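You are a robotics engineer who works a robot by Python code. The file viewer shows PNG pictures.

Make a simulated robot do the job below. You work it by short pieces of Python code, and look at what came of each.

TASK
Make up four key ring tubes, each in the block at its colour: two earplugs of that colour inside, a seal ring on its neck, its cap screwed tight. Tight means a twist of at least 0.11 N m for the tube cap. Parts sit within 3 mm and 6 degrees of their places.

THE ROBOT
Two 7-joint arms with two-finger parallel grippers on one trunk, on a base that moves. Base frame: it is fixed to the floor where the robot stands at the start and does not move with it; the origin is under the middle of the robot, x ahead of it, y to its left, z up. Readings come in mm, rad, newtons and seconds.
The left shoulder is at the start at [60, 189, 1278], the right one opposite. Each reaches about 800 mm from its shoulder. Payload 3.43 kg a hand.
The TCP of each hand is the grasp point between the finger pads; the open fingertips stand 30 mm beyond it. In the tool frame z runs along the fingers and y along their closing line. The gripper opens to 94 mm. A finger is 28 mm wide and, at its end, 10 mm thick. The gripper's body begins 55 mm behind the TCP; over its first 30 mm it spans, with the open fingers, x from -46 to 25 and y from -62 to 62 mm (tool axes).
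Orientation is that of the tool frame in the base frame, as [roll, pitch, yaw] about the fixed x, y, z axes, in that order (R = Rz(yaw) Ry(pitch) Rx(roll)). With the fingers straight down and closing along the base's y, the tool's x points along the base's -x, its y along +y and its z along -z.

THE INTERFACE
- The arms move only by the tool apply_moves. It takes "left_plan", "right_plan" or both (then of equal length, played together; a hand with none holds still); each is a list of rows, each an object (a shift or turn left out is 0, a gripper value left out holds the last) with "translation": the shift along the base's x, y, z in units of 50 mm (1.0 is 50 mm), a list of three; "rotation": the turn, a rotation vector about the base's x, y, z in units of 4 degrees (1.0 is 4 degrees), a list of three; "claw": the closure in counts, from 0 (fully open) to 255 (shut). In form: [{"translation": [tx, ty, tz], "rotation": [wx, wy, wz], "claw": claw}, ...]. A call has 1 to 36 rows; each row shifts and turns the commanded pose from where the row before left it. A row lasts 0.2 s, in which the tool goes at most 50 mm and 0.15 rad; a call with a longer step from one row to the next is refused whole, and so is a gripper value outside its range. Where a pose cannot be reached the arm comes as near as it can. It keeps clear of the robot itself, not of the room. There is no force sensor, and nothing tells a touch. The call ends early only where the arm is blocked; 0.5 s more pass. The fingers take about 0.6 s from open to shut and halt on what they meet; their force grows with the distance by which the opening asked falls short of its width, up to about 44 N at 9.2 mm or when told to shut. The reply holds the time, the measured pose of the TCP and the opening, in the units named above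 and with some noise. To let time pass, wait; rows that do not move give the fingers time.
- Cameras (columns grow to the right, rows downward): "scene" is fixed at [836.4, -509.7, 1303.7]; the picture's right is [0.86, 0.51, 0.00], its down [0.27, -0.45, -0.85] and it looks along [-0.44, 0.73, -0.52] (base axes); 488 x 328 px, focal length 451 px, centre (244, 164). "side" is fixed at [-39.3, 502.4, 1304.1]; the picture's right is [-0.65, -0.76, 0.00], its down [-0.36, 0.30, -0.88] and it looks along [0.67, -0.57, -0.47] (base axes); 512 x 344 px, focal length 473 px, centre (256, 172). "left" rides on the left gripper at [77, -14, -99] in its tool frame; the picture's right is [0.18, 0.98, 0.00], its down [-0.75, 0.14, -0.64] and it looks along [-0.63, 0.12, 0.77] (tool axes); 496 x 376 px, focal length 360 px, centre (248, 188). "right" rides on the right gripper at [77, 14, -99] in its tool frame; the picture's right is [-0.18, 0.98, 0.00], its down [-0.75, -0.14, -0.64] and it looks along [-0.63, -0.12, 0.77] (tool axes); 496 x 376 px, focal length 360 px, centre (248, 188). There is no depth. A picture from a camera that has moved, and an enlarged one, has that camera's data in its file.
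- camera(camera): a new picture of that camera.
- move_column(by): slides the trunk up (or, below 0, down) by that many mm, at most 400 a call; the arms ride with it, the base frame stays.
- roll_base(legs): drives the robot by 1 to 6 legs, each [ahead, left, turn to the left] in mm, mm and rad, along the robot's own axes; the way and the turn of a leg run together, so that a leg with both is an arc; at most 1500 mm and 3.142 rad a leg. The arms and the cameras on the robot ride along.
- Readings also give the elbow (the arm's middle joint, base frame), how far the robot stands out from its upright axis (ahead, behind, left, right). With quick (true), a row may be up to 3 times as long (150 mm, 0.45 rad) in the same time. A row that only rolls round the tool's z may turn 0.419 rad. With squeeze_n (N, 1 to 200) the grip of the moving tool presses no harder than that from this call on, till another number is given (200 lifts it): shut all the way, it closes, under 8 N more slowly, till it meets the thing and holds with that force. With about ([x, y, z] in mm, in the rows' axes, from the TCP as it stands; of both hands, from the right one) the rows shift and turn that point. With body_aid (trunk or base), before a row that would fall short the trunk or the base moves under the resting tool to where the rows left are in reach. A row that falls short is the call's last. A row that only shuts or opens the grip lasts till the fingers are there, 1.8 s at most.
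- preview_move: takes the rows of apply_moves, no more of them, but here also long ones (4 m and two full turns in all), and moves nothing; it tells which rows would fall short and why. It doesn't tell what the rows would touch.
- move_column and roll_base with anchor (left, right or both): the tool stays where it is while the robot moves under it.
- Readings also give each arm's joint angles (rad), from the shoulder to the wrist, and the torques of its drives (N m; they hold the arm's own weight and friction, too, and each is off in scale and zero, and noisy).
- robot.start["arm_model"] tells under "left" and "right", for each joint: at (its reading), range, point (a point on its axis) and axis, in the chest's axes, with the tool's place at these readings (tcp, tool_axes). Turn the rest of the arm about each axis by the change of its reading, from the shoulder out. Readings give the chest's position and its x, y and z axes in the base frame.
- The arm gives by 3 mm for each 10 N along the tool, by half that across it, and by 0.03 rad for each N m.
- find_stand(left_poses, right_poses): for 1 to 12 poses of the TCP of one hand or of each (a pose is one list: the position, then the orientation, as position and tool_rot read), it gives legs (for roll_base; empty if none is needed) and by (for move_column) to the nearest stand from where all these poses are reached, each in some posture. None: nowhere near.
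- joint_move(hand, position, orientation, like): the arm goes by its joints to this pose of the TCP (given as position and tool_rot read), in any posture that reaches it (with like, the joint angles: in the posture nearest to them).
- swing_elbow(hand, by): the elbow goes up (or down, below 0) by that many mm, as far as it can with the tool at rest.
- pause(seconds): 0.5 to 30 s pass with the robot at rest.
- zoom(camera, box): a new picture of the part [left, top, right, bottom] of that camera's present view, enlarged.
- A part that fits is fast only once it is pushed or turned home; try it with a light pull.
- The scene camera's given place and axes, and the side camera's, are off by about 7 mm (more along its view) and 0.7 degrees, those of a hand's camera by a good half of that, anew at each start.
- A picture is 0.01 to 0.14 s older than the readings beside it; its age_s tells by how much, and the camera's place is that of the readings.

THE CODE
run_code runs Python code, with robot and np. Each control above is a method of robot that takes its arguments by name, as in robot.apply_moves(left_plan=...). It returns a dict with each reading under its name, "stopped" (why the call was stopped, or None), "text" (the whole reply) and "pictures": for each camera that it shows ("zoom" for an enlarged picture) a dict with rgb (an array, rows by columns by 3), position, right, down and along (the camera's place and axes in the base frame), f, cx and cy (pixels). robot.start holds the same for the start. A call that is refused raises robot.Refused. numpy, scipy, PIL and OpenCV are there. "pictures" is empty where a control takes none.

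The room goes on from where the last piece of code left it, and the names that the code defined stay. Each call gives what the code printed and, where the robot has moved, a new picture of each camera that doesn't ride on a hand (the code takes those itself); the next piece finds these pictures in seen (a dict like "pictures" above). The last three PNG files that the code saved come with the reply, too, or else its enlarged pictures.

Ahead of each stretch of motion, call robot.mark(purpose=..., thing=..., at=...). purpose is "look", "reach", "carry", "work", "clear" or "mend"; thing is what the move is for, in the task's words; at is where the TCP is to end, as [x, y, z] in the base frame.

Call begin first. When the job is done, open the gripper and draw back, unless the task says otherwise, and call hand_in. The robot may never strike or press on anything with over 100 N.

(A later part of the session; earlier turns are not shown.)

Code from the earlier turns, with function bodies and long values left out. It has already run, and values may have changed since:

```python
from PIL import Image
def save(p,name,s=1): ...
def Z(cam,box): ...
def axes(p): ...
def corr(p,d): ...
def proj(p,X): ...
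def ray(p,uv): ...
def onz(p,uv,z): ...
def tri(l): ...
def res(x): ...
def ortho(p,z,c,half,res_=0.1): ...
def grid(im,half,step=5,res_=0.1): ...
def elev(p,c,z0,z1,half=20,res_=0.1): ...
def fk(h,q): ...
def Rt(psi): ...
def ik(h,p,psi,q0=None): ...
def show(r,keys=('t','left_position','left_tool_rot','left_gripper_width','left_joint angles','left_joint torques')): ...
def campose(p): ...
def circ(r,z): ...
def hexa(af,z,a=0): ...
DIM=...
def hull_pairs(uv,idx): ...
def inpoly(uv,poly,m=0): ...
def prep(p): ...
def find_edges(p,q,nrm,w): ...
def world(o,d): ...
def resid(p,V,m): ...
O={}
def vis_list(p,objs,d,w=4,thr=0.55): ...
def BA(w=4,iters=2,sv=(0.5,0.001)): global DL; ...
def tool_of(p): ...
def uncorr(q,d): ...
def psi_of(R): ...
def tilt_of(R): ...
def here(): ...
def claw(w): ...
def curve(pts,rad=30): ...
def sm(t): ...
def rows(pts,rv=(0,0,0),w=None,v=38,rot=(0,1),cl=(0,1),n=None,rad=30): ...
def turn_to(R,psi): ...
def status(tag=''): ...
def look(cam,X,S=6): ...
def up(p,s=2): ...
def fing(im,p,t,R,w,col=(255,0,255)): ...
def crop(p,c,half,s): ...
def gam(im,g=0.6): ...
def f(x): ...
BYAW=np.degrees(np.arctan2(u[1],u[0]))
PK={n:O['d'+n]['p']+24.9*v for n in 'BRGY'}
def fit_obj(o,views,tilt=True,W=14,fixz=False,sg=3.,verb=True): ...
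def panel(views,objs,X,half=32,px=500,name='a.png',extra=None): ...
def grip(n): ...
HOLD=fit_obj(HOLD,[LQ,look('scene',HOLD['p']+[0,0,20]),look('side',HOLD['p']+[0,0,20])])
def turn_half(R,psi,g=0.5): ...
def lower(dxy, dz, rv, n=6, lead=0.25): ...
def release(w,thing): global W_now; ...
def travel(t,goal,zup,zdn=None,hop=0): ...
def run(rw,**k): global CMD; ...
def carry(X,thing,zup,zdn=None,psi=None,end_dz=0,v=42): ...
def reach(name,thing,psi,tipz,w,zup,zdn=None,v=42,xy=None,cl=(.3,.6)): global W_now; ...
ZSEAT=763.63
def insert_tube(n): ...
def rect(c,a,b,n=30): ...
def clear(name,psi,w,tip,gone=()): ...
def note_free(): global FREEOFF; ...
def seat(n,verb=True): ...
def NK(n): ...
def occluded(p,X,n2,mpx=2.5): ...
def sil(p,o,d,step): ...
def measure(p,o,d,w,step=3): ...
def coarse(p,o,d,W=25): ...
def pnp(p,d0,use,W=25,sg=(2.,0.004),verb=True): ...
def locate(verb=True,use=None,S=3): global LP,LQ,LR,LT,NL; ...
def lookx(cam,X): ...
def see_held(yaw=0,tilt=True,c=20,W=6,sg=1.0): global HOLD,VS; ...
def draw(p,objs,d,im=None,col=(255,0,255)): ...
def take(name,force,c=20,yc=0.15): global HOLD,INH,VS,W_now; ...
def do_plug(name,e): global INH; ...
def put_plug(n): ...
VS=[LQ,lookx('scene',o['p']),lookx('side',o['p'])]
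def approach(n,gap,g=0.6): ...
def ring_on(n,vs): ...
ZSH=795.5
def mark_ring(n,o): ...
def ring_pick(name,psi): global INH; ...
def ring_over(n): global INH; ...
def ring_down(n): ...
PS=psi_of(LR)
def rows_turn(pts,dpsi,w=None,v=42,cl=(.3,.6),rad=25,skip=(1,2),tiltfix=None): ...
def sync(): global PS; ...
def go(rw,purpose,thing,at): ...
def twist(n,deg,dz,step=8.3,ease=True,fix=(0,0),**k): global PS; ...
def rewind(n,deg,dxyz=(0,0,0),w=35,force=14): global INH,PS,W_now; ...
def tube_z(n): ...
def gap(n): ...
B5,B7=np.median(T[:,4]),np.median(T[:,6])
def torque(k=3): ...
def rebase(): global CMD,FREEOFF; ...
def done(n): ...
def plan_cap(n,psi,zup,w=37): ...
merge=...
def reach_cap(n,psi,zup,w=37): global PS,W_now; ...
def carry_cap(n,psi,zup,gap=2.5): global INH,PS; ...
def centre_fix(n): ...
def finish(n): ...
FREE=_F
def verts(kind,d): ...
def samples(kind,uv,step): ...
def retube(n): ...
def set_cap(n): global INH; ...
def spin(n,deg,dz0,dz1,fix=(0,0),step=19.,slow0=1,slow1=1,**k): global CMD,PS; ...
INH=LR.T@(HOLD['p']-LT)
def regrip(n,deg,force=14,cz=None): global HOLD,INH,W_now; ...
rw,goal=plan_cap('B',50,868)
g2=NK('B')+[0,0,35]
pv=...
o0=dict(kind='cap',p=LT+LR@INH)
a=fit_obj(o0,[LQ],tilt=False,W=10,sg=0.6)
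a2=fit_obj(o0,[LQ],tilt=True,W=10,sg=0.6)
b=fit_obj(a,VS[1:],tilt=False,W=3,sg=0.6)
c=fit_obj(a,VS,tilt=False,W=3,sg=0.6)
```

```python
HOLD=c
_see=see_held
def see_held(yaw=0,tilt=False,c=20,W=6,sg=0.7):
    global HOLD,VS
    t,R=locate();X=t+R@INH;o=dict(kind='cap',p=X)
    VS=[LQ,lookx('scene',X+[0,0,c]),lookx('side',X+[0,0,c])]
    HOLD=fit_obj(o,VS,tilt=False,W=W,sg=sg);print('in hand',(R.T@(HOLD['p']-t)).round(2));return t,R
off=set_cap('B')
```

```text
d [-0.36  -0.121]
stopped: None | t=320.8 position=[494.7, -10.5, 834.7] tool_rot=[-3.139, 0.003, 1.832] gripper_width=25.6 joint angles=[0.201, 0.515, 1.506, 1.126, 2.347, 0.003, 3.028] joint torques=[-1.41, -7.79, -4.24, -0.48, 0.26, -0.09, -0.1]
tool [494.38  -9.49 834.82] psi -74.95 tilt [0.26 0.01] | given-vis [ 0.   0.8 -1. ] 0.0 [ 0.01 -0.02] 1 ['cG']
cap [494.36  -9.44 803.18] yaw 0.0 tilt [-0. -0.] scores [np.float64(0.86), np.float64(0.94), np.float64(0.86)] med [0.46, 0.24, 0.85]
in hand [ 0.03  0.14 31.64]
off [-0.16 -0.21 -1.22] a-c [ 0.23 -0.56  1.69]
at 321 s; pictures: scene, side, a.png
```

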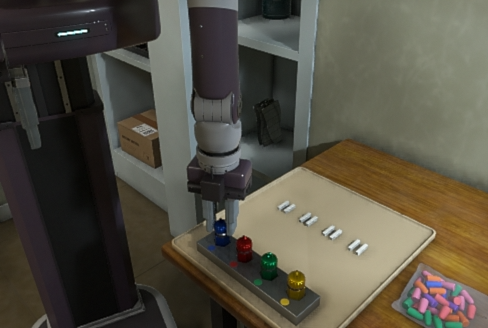

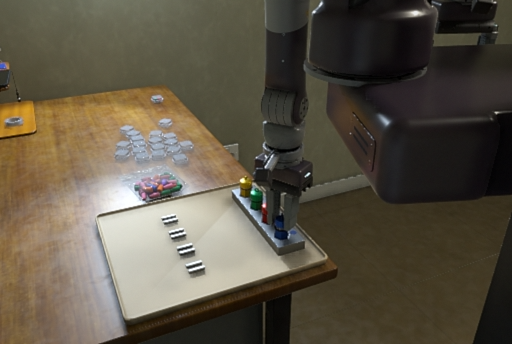

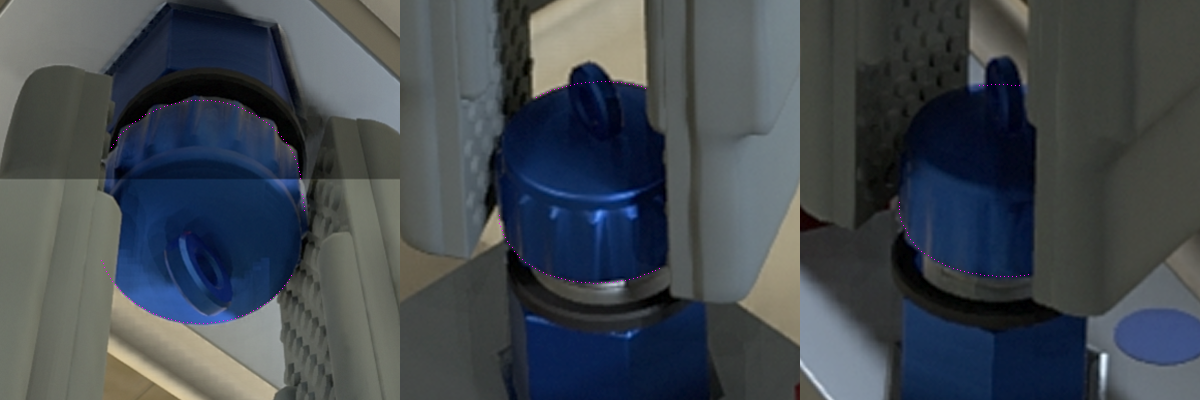

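```python
INH=np.array([-0.2,0.1,31.7])
r=spin('B',630,-0.3,-1.4,fix=(0.1,0.3),slow0=8,step=21);gap('B')
```

```text
stopped: None | t=328.4 position=[495.5, -10.4, 833.2] tool_rot=[-3.14, -0.004, -2.88] gripper_width=25.6 joint angles=[0.201, 0.52, 1.527, 1.087, -2.587, -0.007, -3.033] joint torques=[-1.19, -8.51, -5.8, -1.11, 0.39, -0.01, -0.05]
tool [495.46  -9.25 832.05] psi 15.02 tilt [0.22 0.18] | given-vis [ 1.2 -0.7 -1. ] -0.06 [ 0.02 -0.  ] 3 ['dB', 'dG', 'dR']
cap [495.13  -9.22 800.74] yaw -0.0 tilt [ 0. -0.] scores [np.float64(0.87), 0.0, 0.0] med [0.53, 0.5, 0.78]
in hand [ 0.17  0.18 31.3 ]
psi lag -0.03 a-c [ 1.22 -0.3   0.62] cap off [ 0.61 -0.   -3.65] T7 -0.05
tube lift 0.47 cap above ring bottom 4.77
at 328 s; pictures: scene, side, a.png
```

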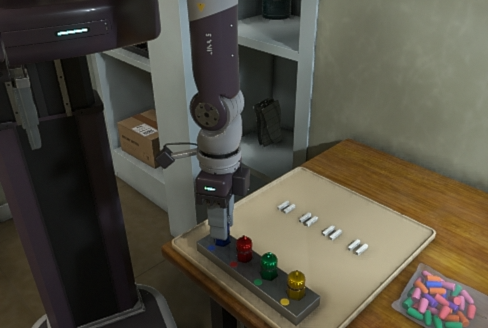

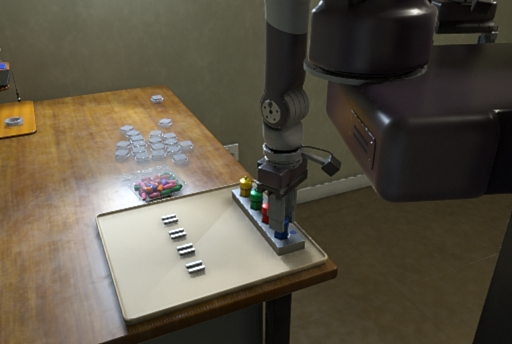

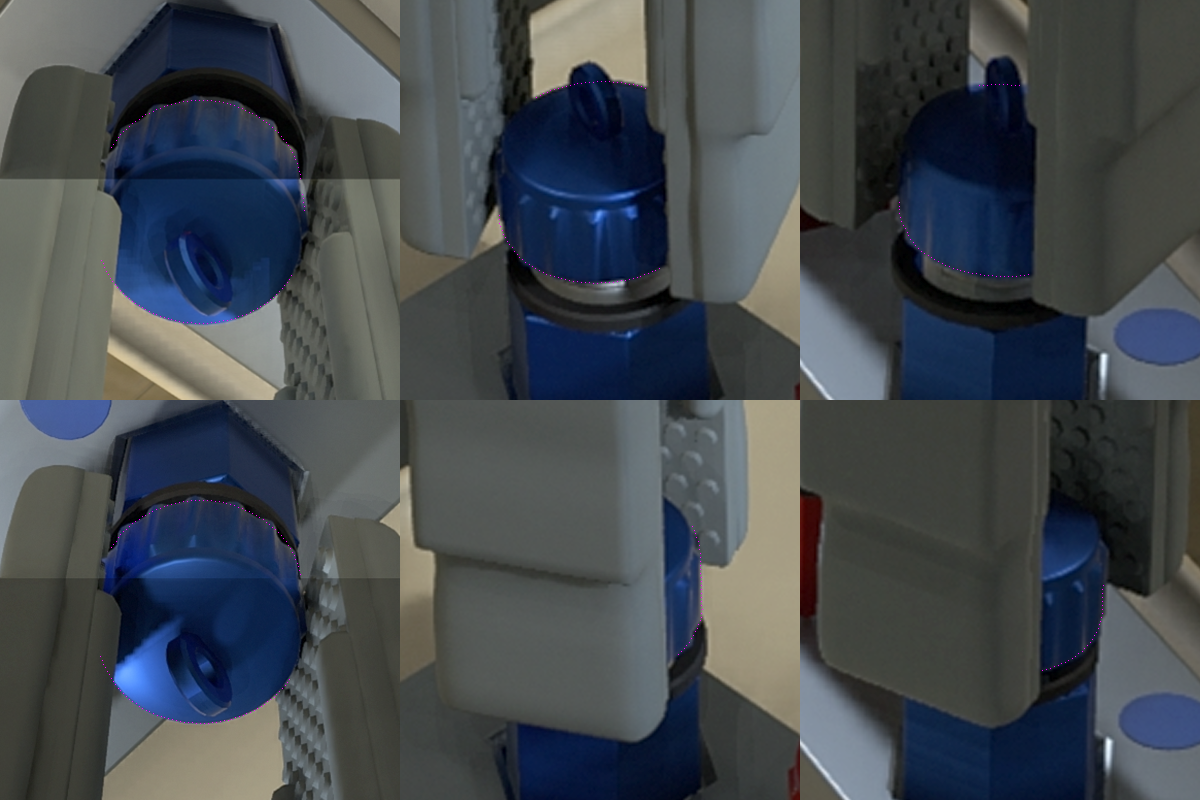

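```python
regrip('B',620,force=21,cz=800.5)
r=spin('B',580,-0.9,-1.4,fix=centre_fix('B'),slow1=10,step=21);gap('B');print('twist',B7-r['left_joint torques'][6],B5-r['left_joint torques'][4])
```

```text
shift [-0.33 -0.12  1.41]
stopped: None | t=334.6 position=[494.9, -11.1, 832.9] tool_rot=[-3.141, 0.006, 1.665] gripper_width=34.6 joint angles=[0.201, 0.506, 1.515, 1.126, 2.74, 0.009, 2.468] joint torques=[-1.17, -9.5, -6.26, -0.75, 0.27, 0.17, -0.05]
tool [494.28  -9.85 833.42] psi -84.69 tilt [0.02 0.24] | given-vis [ 0.9  0.  -1.1] 0.01 [ 0.01 -0.  ] 3 ['dB', 'dG', 'cG']
a-c [ 0.37 -0.78  0.58] cap in hand [ 0.68  0.92 32.67]
rebase [ 0.37 -0.78  0.58]
err [0.61 0.29 0.12]
stopped: None | t=335.5 position=[495.4, -10.8, 832.6] tool_rot=[-3.138, 0.004, 1.66] gripper_width=26.4 joint angles=[0.201, 0.518, 1.497, 1.136, 2.737, 0.01, 2.466] joint torques=[-1.31, -9.95, -6.23, -0.71, 0.24, 0.07, -0.09]
tool [494.72  -9.42 833.01] psi -84.88 tilt [0.07 0.26] | given-vis [ 0.9  0.5 -0.7] -0.01 [0.02 0.  ] 4 ['dG', 'dY', 'cG', 'cR']
tool [494.72  -9.42 833.01] psi -84.89 tilt [0.07 0.26] | given-vis [ 0.9  0.5 -0.7] -0.01 [0.02 0.  ] 4 ['dG', 'dY', 'cG', 'cR']
cap [494.79  -9.33 800.34] yaw -0.0 tilt [-0. -0.] scores [np.float64(0.84), np.float64(0.9), 0.0] med [0.44, 0.56, 0.35]
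in hand [ 0.23  0.13 32.67]
tube lift 0.4 cap above ring bottom 4.44
INH [ 0.29  0.1  32.51]
stopped: None | t=342.9 position=[495.2, -10.1, 830.6] tool_rot=[-3.14, -0.001, -2.175] gripper_width=25.6 joint angles=[0.202, 0.52, 1.538, 1.079, -2.372, -0.003, -2.545] joint torques=[-2.16, -7.88, -5.09, -0.18, 0.06, -0.28, -0.26]
tool [495.33  -8.16 831.62] psi 55.43 tilt [-0.15  0.25] | given-vis [ 0.8 -1.8 -0.4] -0.09 [ 0.04 -0.02] 4 ['dB', 'dR', 'cG', 'cR']
cap [494.62  -9.25 799.15] yaw 0.0 tilt [0. 0.] scores [np.float64(0.81), 0.0, 0.0] med [0.48, 1.29, nan]
in hand [ 1.23  0.11 32.47]
psi lag 0.13 a-c [0.75 1.14 0.5 ] cap off [ 0.1  -0.02 -5.25] T7 -0.26
tube lift 0.6 cap above ring bottom 3.06
twist 0.19 0.21000000000000002
at 343 s; pictures: scene, side, a.png
```

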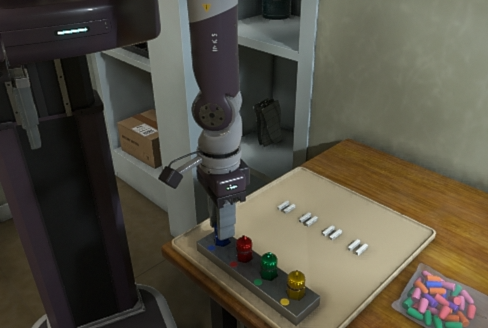

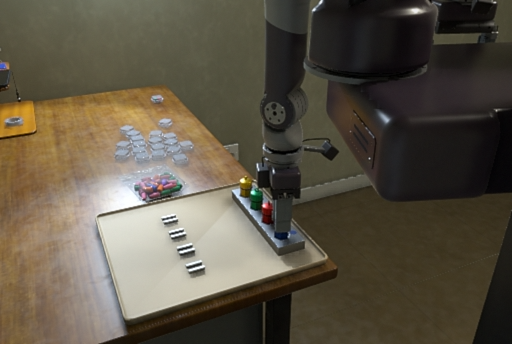

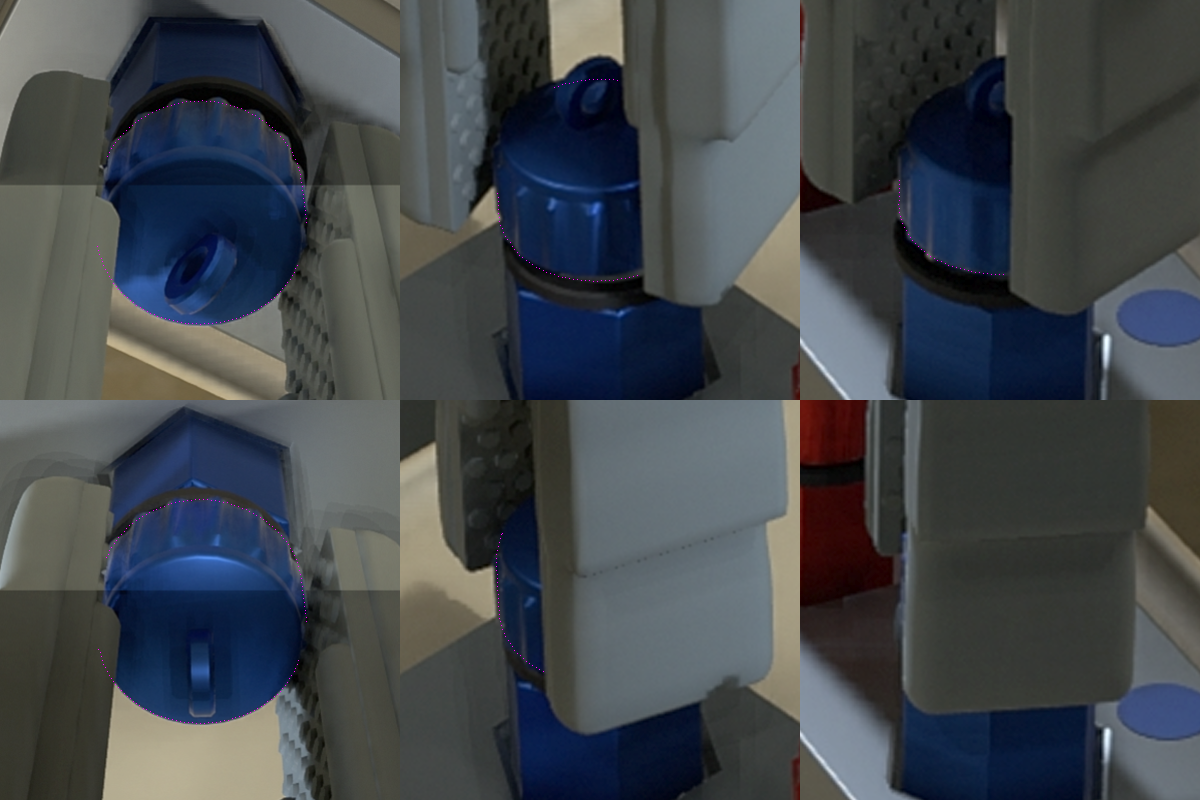

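```python
done('B')
t=LT.copy();goal=np.array([485,70,960.])
rw=rows([t,np.r_[t[:2],900],goal],w=(37,94),cl=(.5,.9),v=40,rad=30)
r=go(rw,'clear','blue cap',goal);W_now=94
ims=[]
for n in 'BRGY':
    X=np.r_[PK[n][:2],792];vs=[look('scene',X),look('side',X)]
    cp=fit_obj(dict(kind='cap',p=np.r_[PK[n][:2],798.4]),vs,tilt=False,W=5,sg=1,verb=False)
    rg=fit_obj(dict(kind='ringo',p=np.r_[PK[n][:2],ZSH]),vs,tilt=False,W=3,sg=1,verb=False)
    hx=fit_obj(dict(kind='hexb',p=np.r_[PK[n][:2],ZSEAT],yaw=BYAW),vs,tilt=False,W=3,sg=.5,fixz=True,verb=False)
    dt=fit_obj(dict(kind='dot',p=O['d'+n]['p'].copy()),vs,tilt=False,W=4,sg=1,verb=False)
    print(n,'cap',(cp['p']-np.r_[PK[n][:2],0]).round(2),'ring',(rg['p']-np.r_[PK[n][:2],0]).round(2),'tube',(hx['p']-PK[n])[:2].round(2),'dot moved',(dt['p']-O['d'+n]['p']).round(2))
    ims.append(np.vstack([panel([p],[],X,half=32,px=440,name=None) for p in vs]))
Image.fromarray(np.hstack(ims)).save('a.png')
save(Z('scene',[165,155,488,328]),'b.png',2)
```

```text
stopped: None | t=343.5 position=[494.7, -8.9, 830.8] tool_rot=[-3.14, -0.003, -2.186] gripper_width=37.5 joint angles=[0.202, 0.524, 1.538, 1.075, -2.377, -0.002, -2.55] joint torques=[-1.48, -8.84, -6.2, -0.82, 0.28, 0.12, -0.06]
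rebase [ 0.13  1.34 -0.15]
rows 7
stopped: None | t=345.3 position=[486.6, 68.1, 960.8] tool_rot=[-3.141, -0.002, -2.184] gripper_width=94.0 joint angles=[0.527, 0.084, 1.246, 1.808, -2.543, -0.003, -2.709] joint torques=[-1.64, -7.52, -6.85, -1.06, 0.32, 0.08, -0.03]
B cap [ -0.06  -0.21 798.22] ring [  0.37   0.18 795.6 ] tube [-0.33  0.1 ] dot moved [-0.22 -0.14 -0.02]
R cap [ -0.17  -0.18 798.34] ring [ -0.78   0.02 795.59] tube [-0.49  0.15] dot moved [-0.24 -0.25 -0.06]
G cap [ -0.2   -0.44 798.12] ring [ -0.56  -0.26 795.51] tube [-0.51  0.06] dot moved [-0.2  -0.45  0.09]
Y cap [ -0.24  -0.39 798.33] ring [ -0.99  -0.69 795.6 ] tube [-0.43  0.15] dot moved [-0.36 -0.37 -0.13]
at 345 s; pictures: scene, side, a.png, b.png
```

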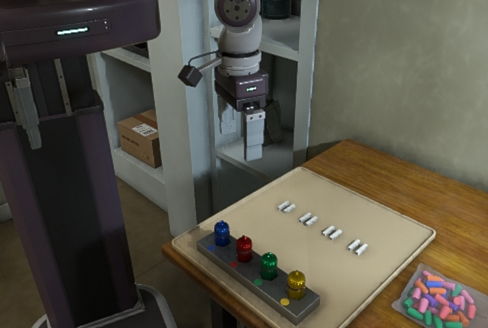

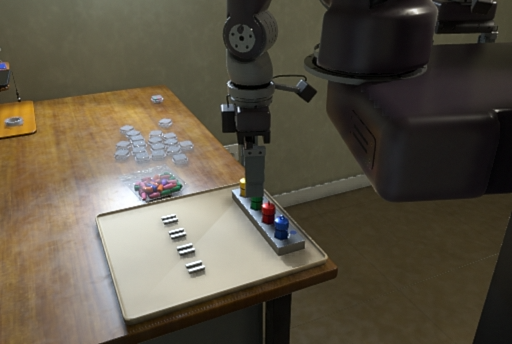

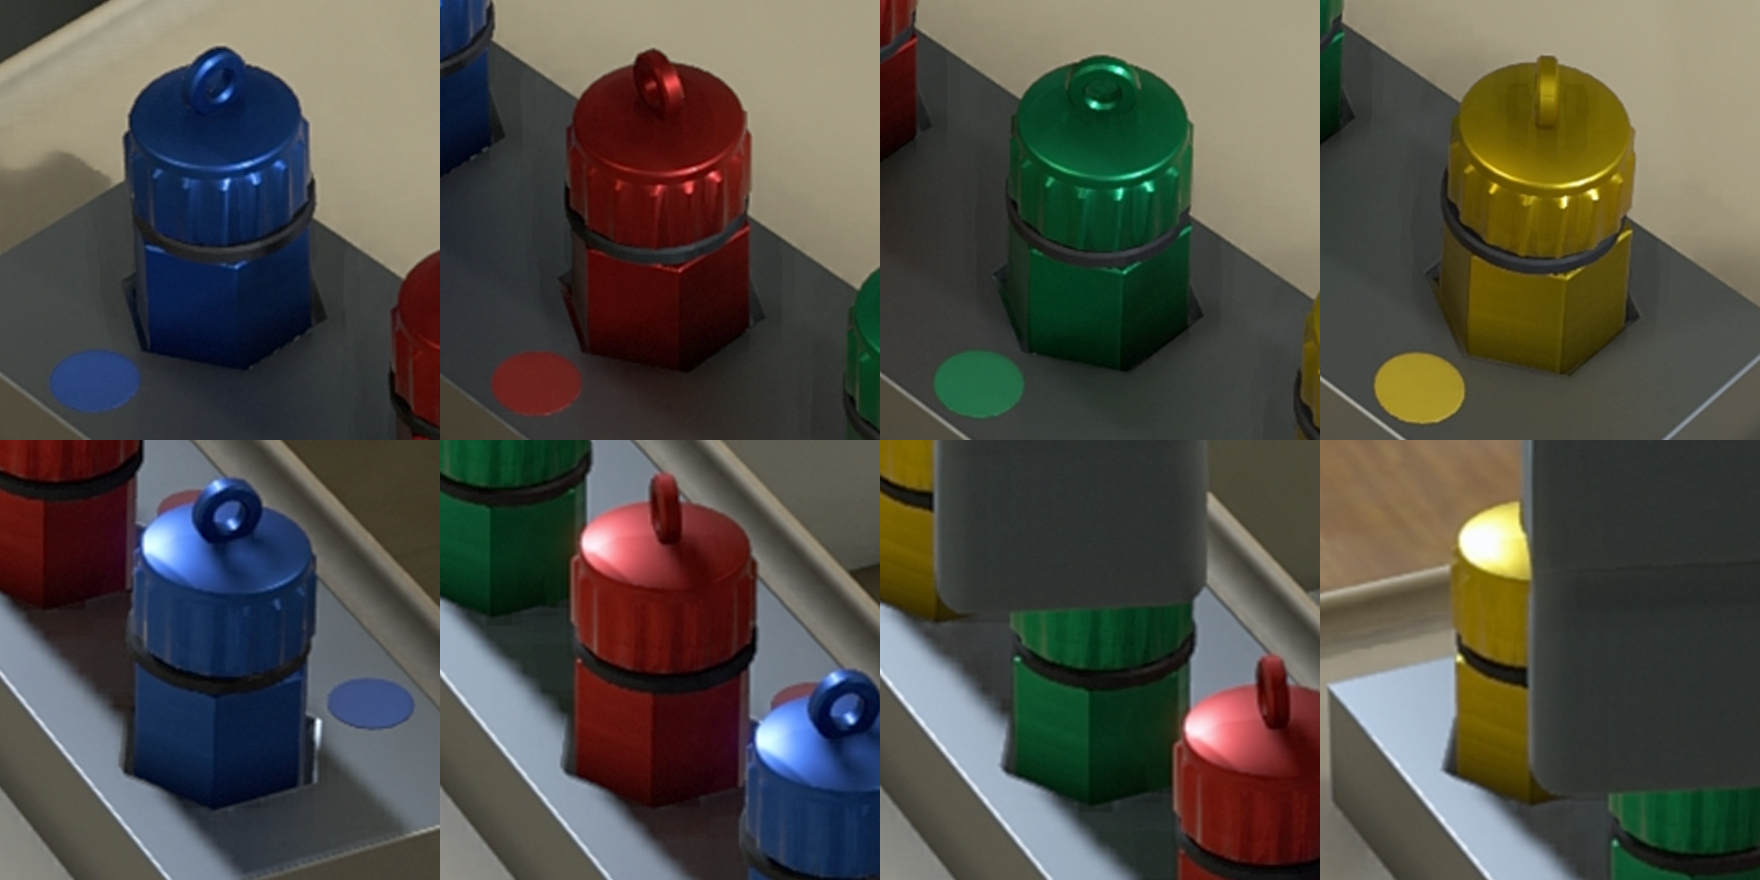

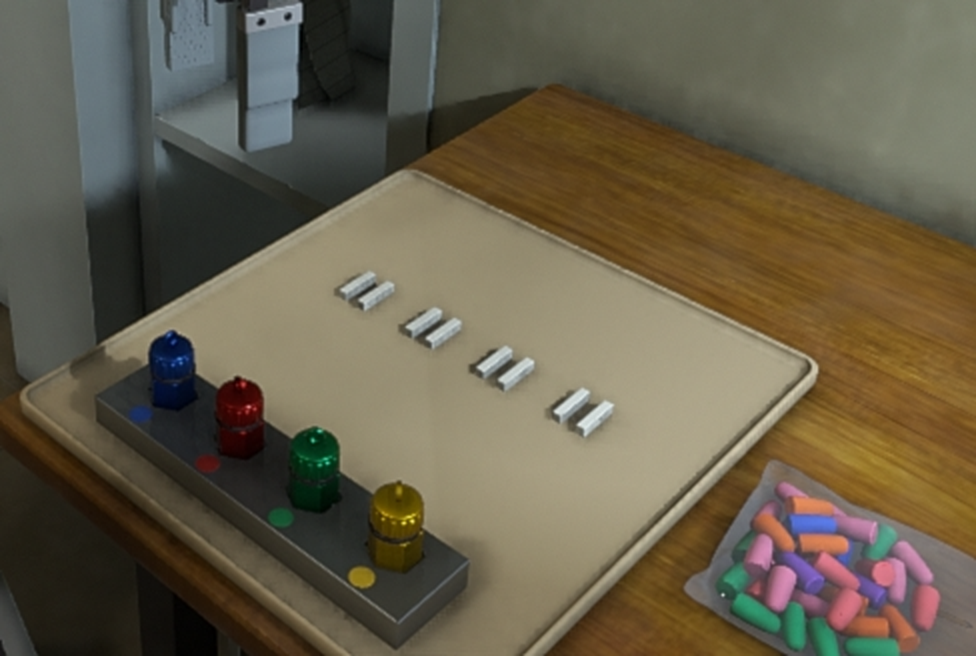

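Request:
hand_in()

```text
Handed in.
```

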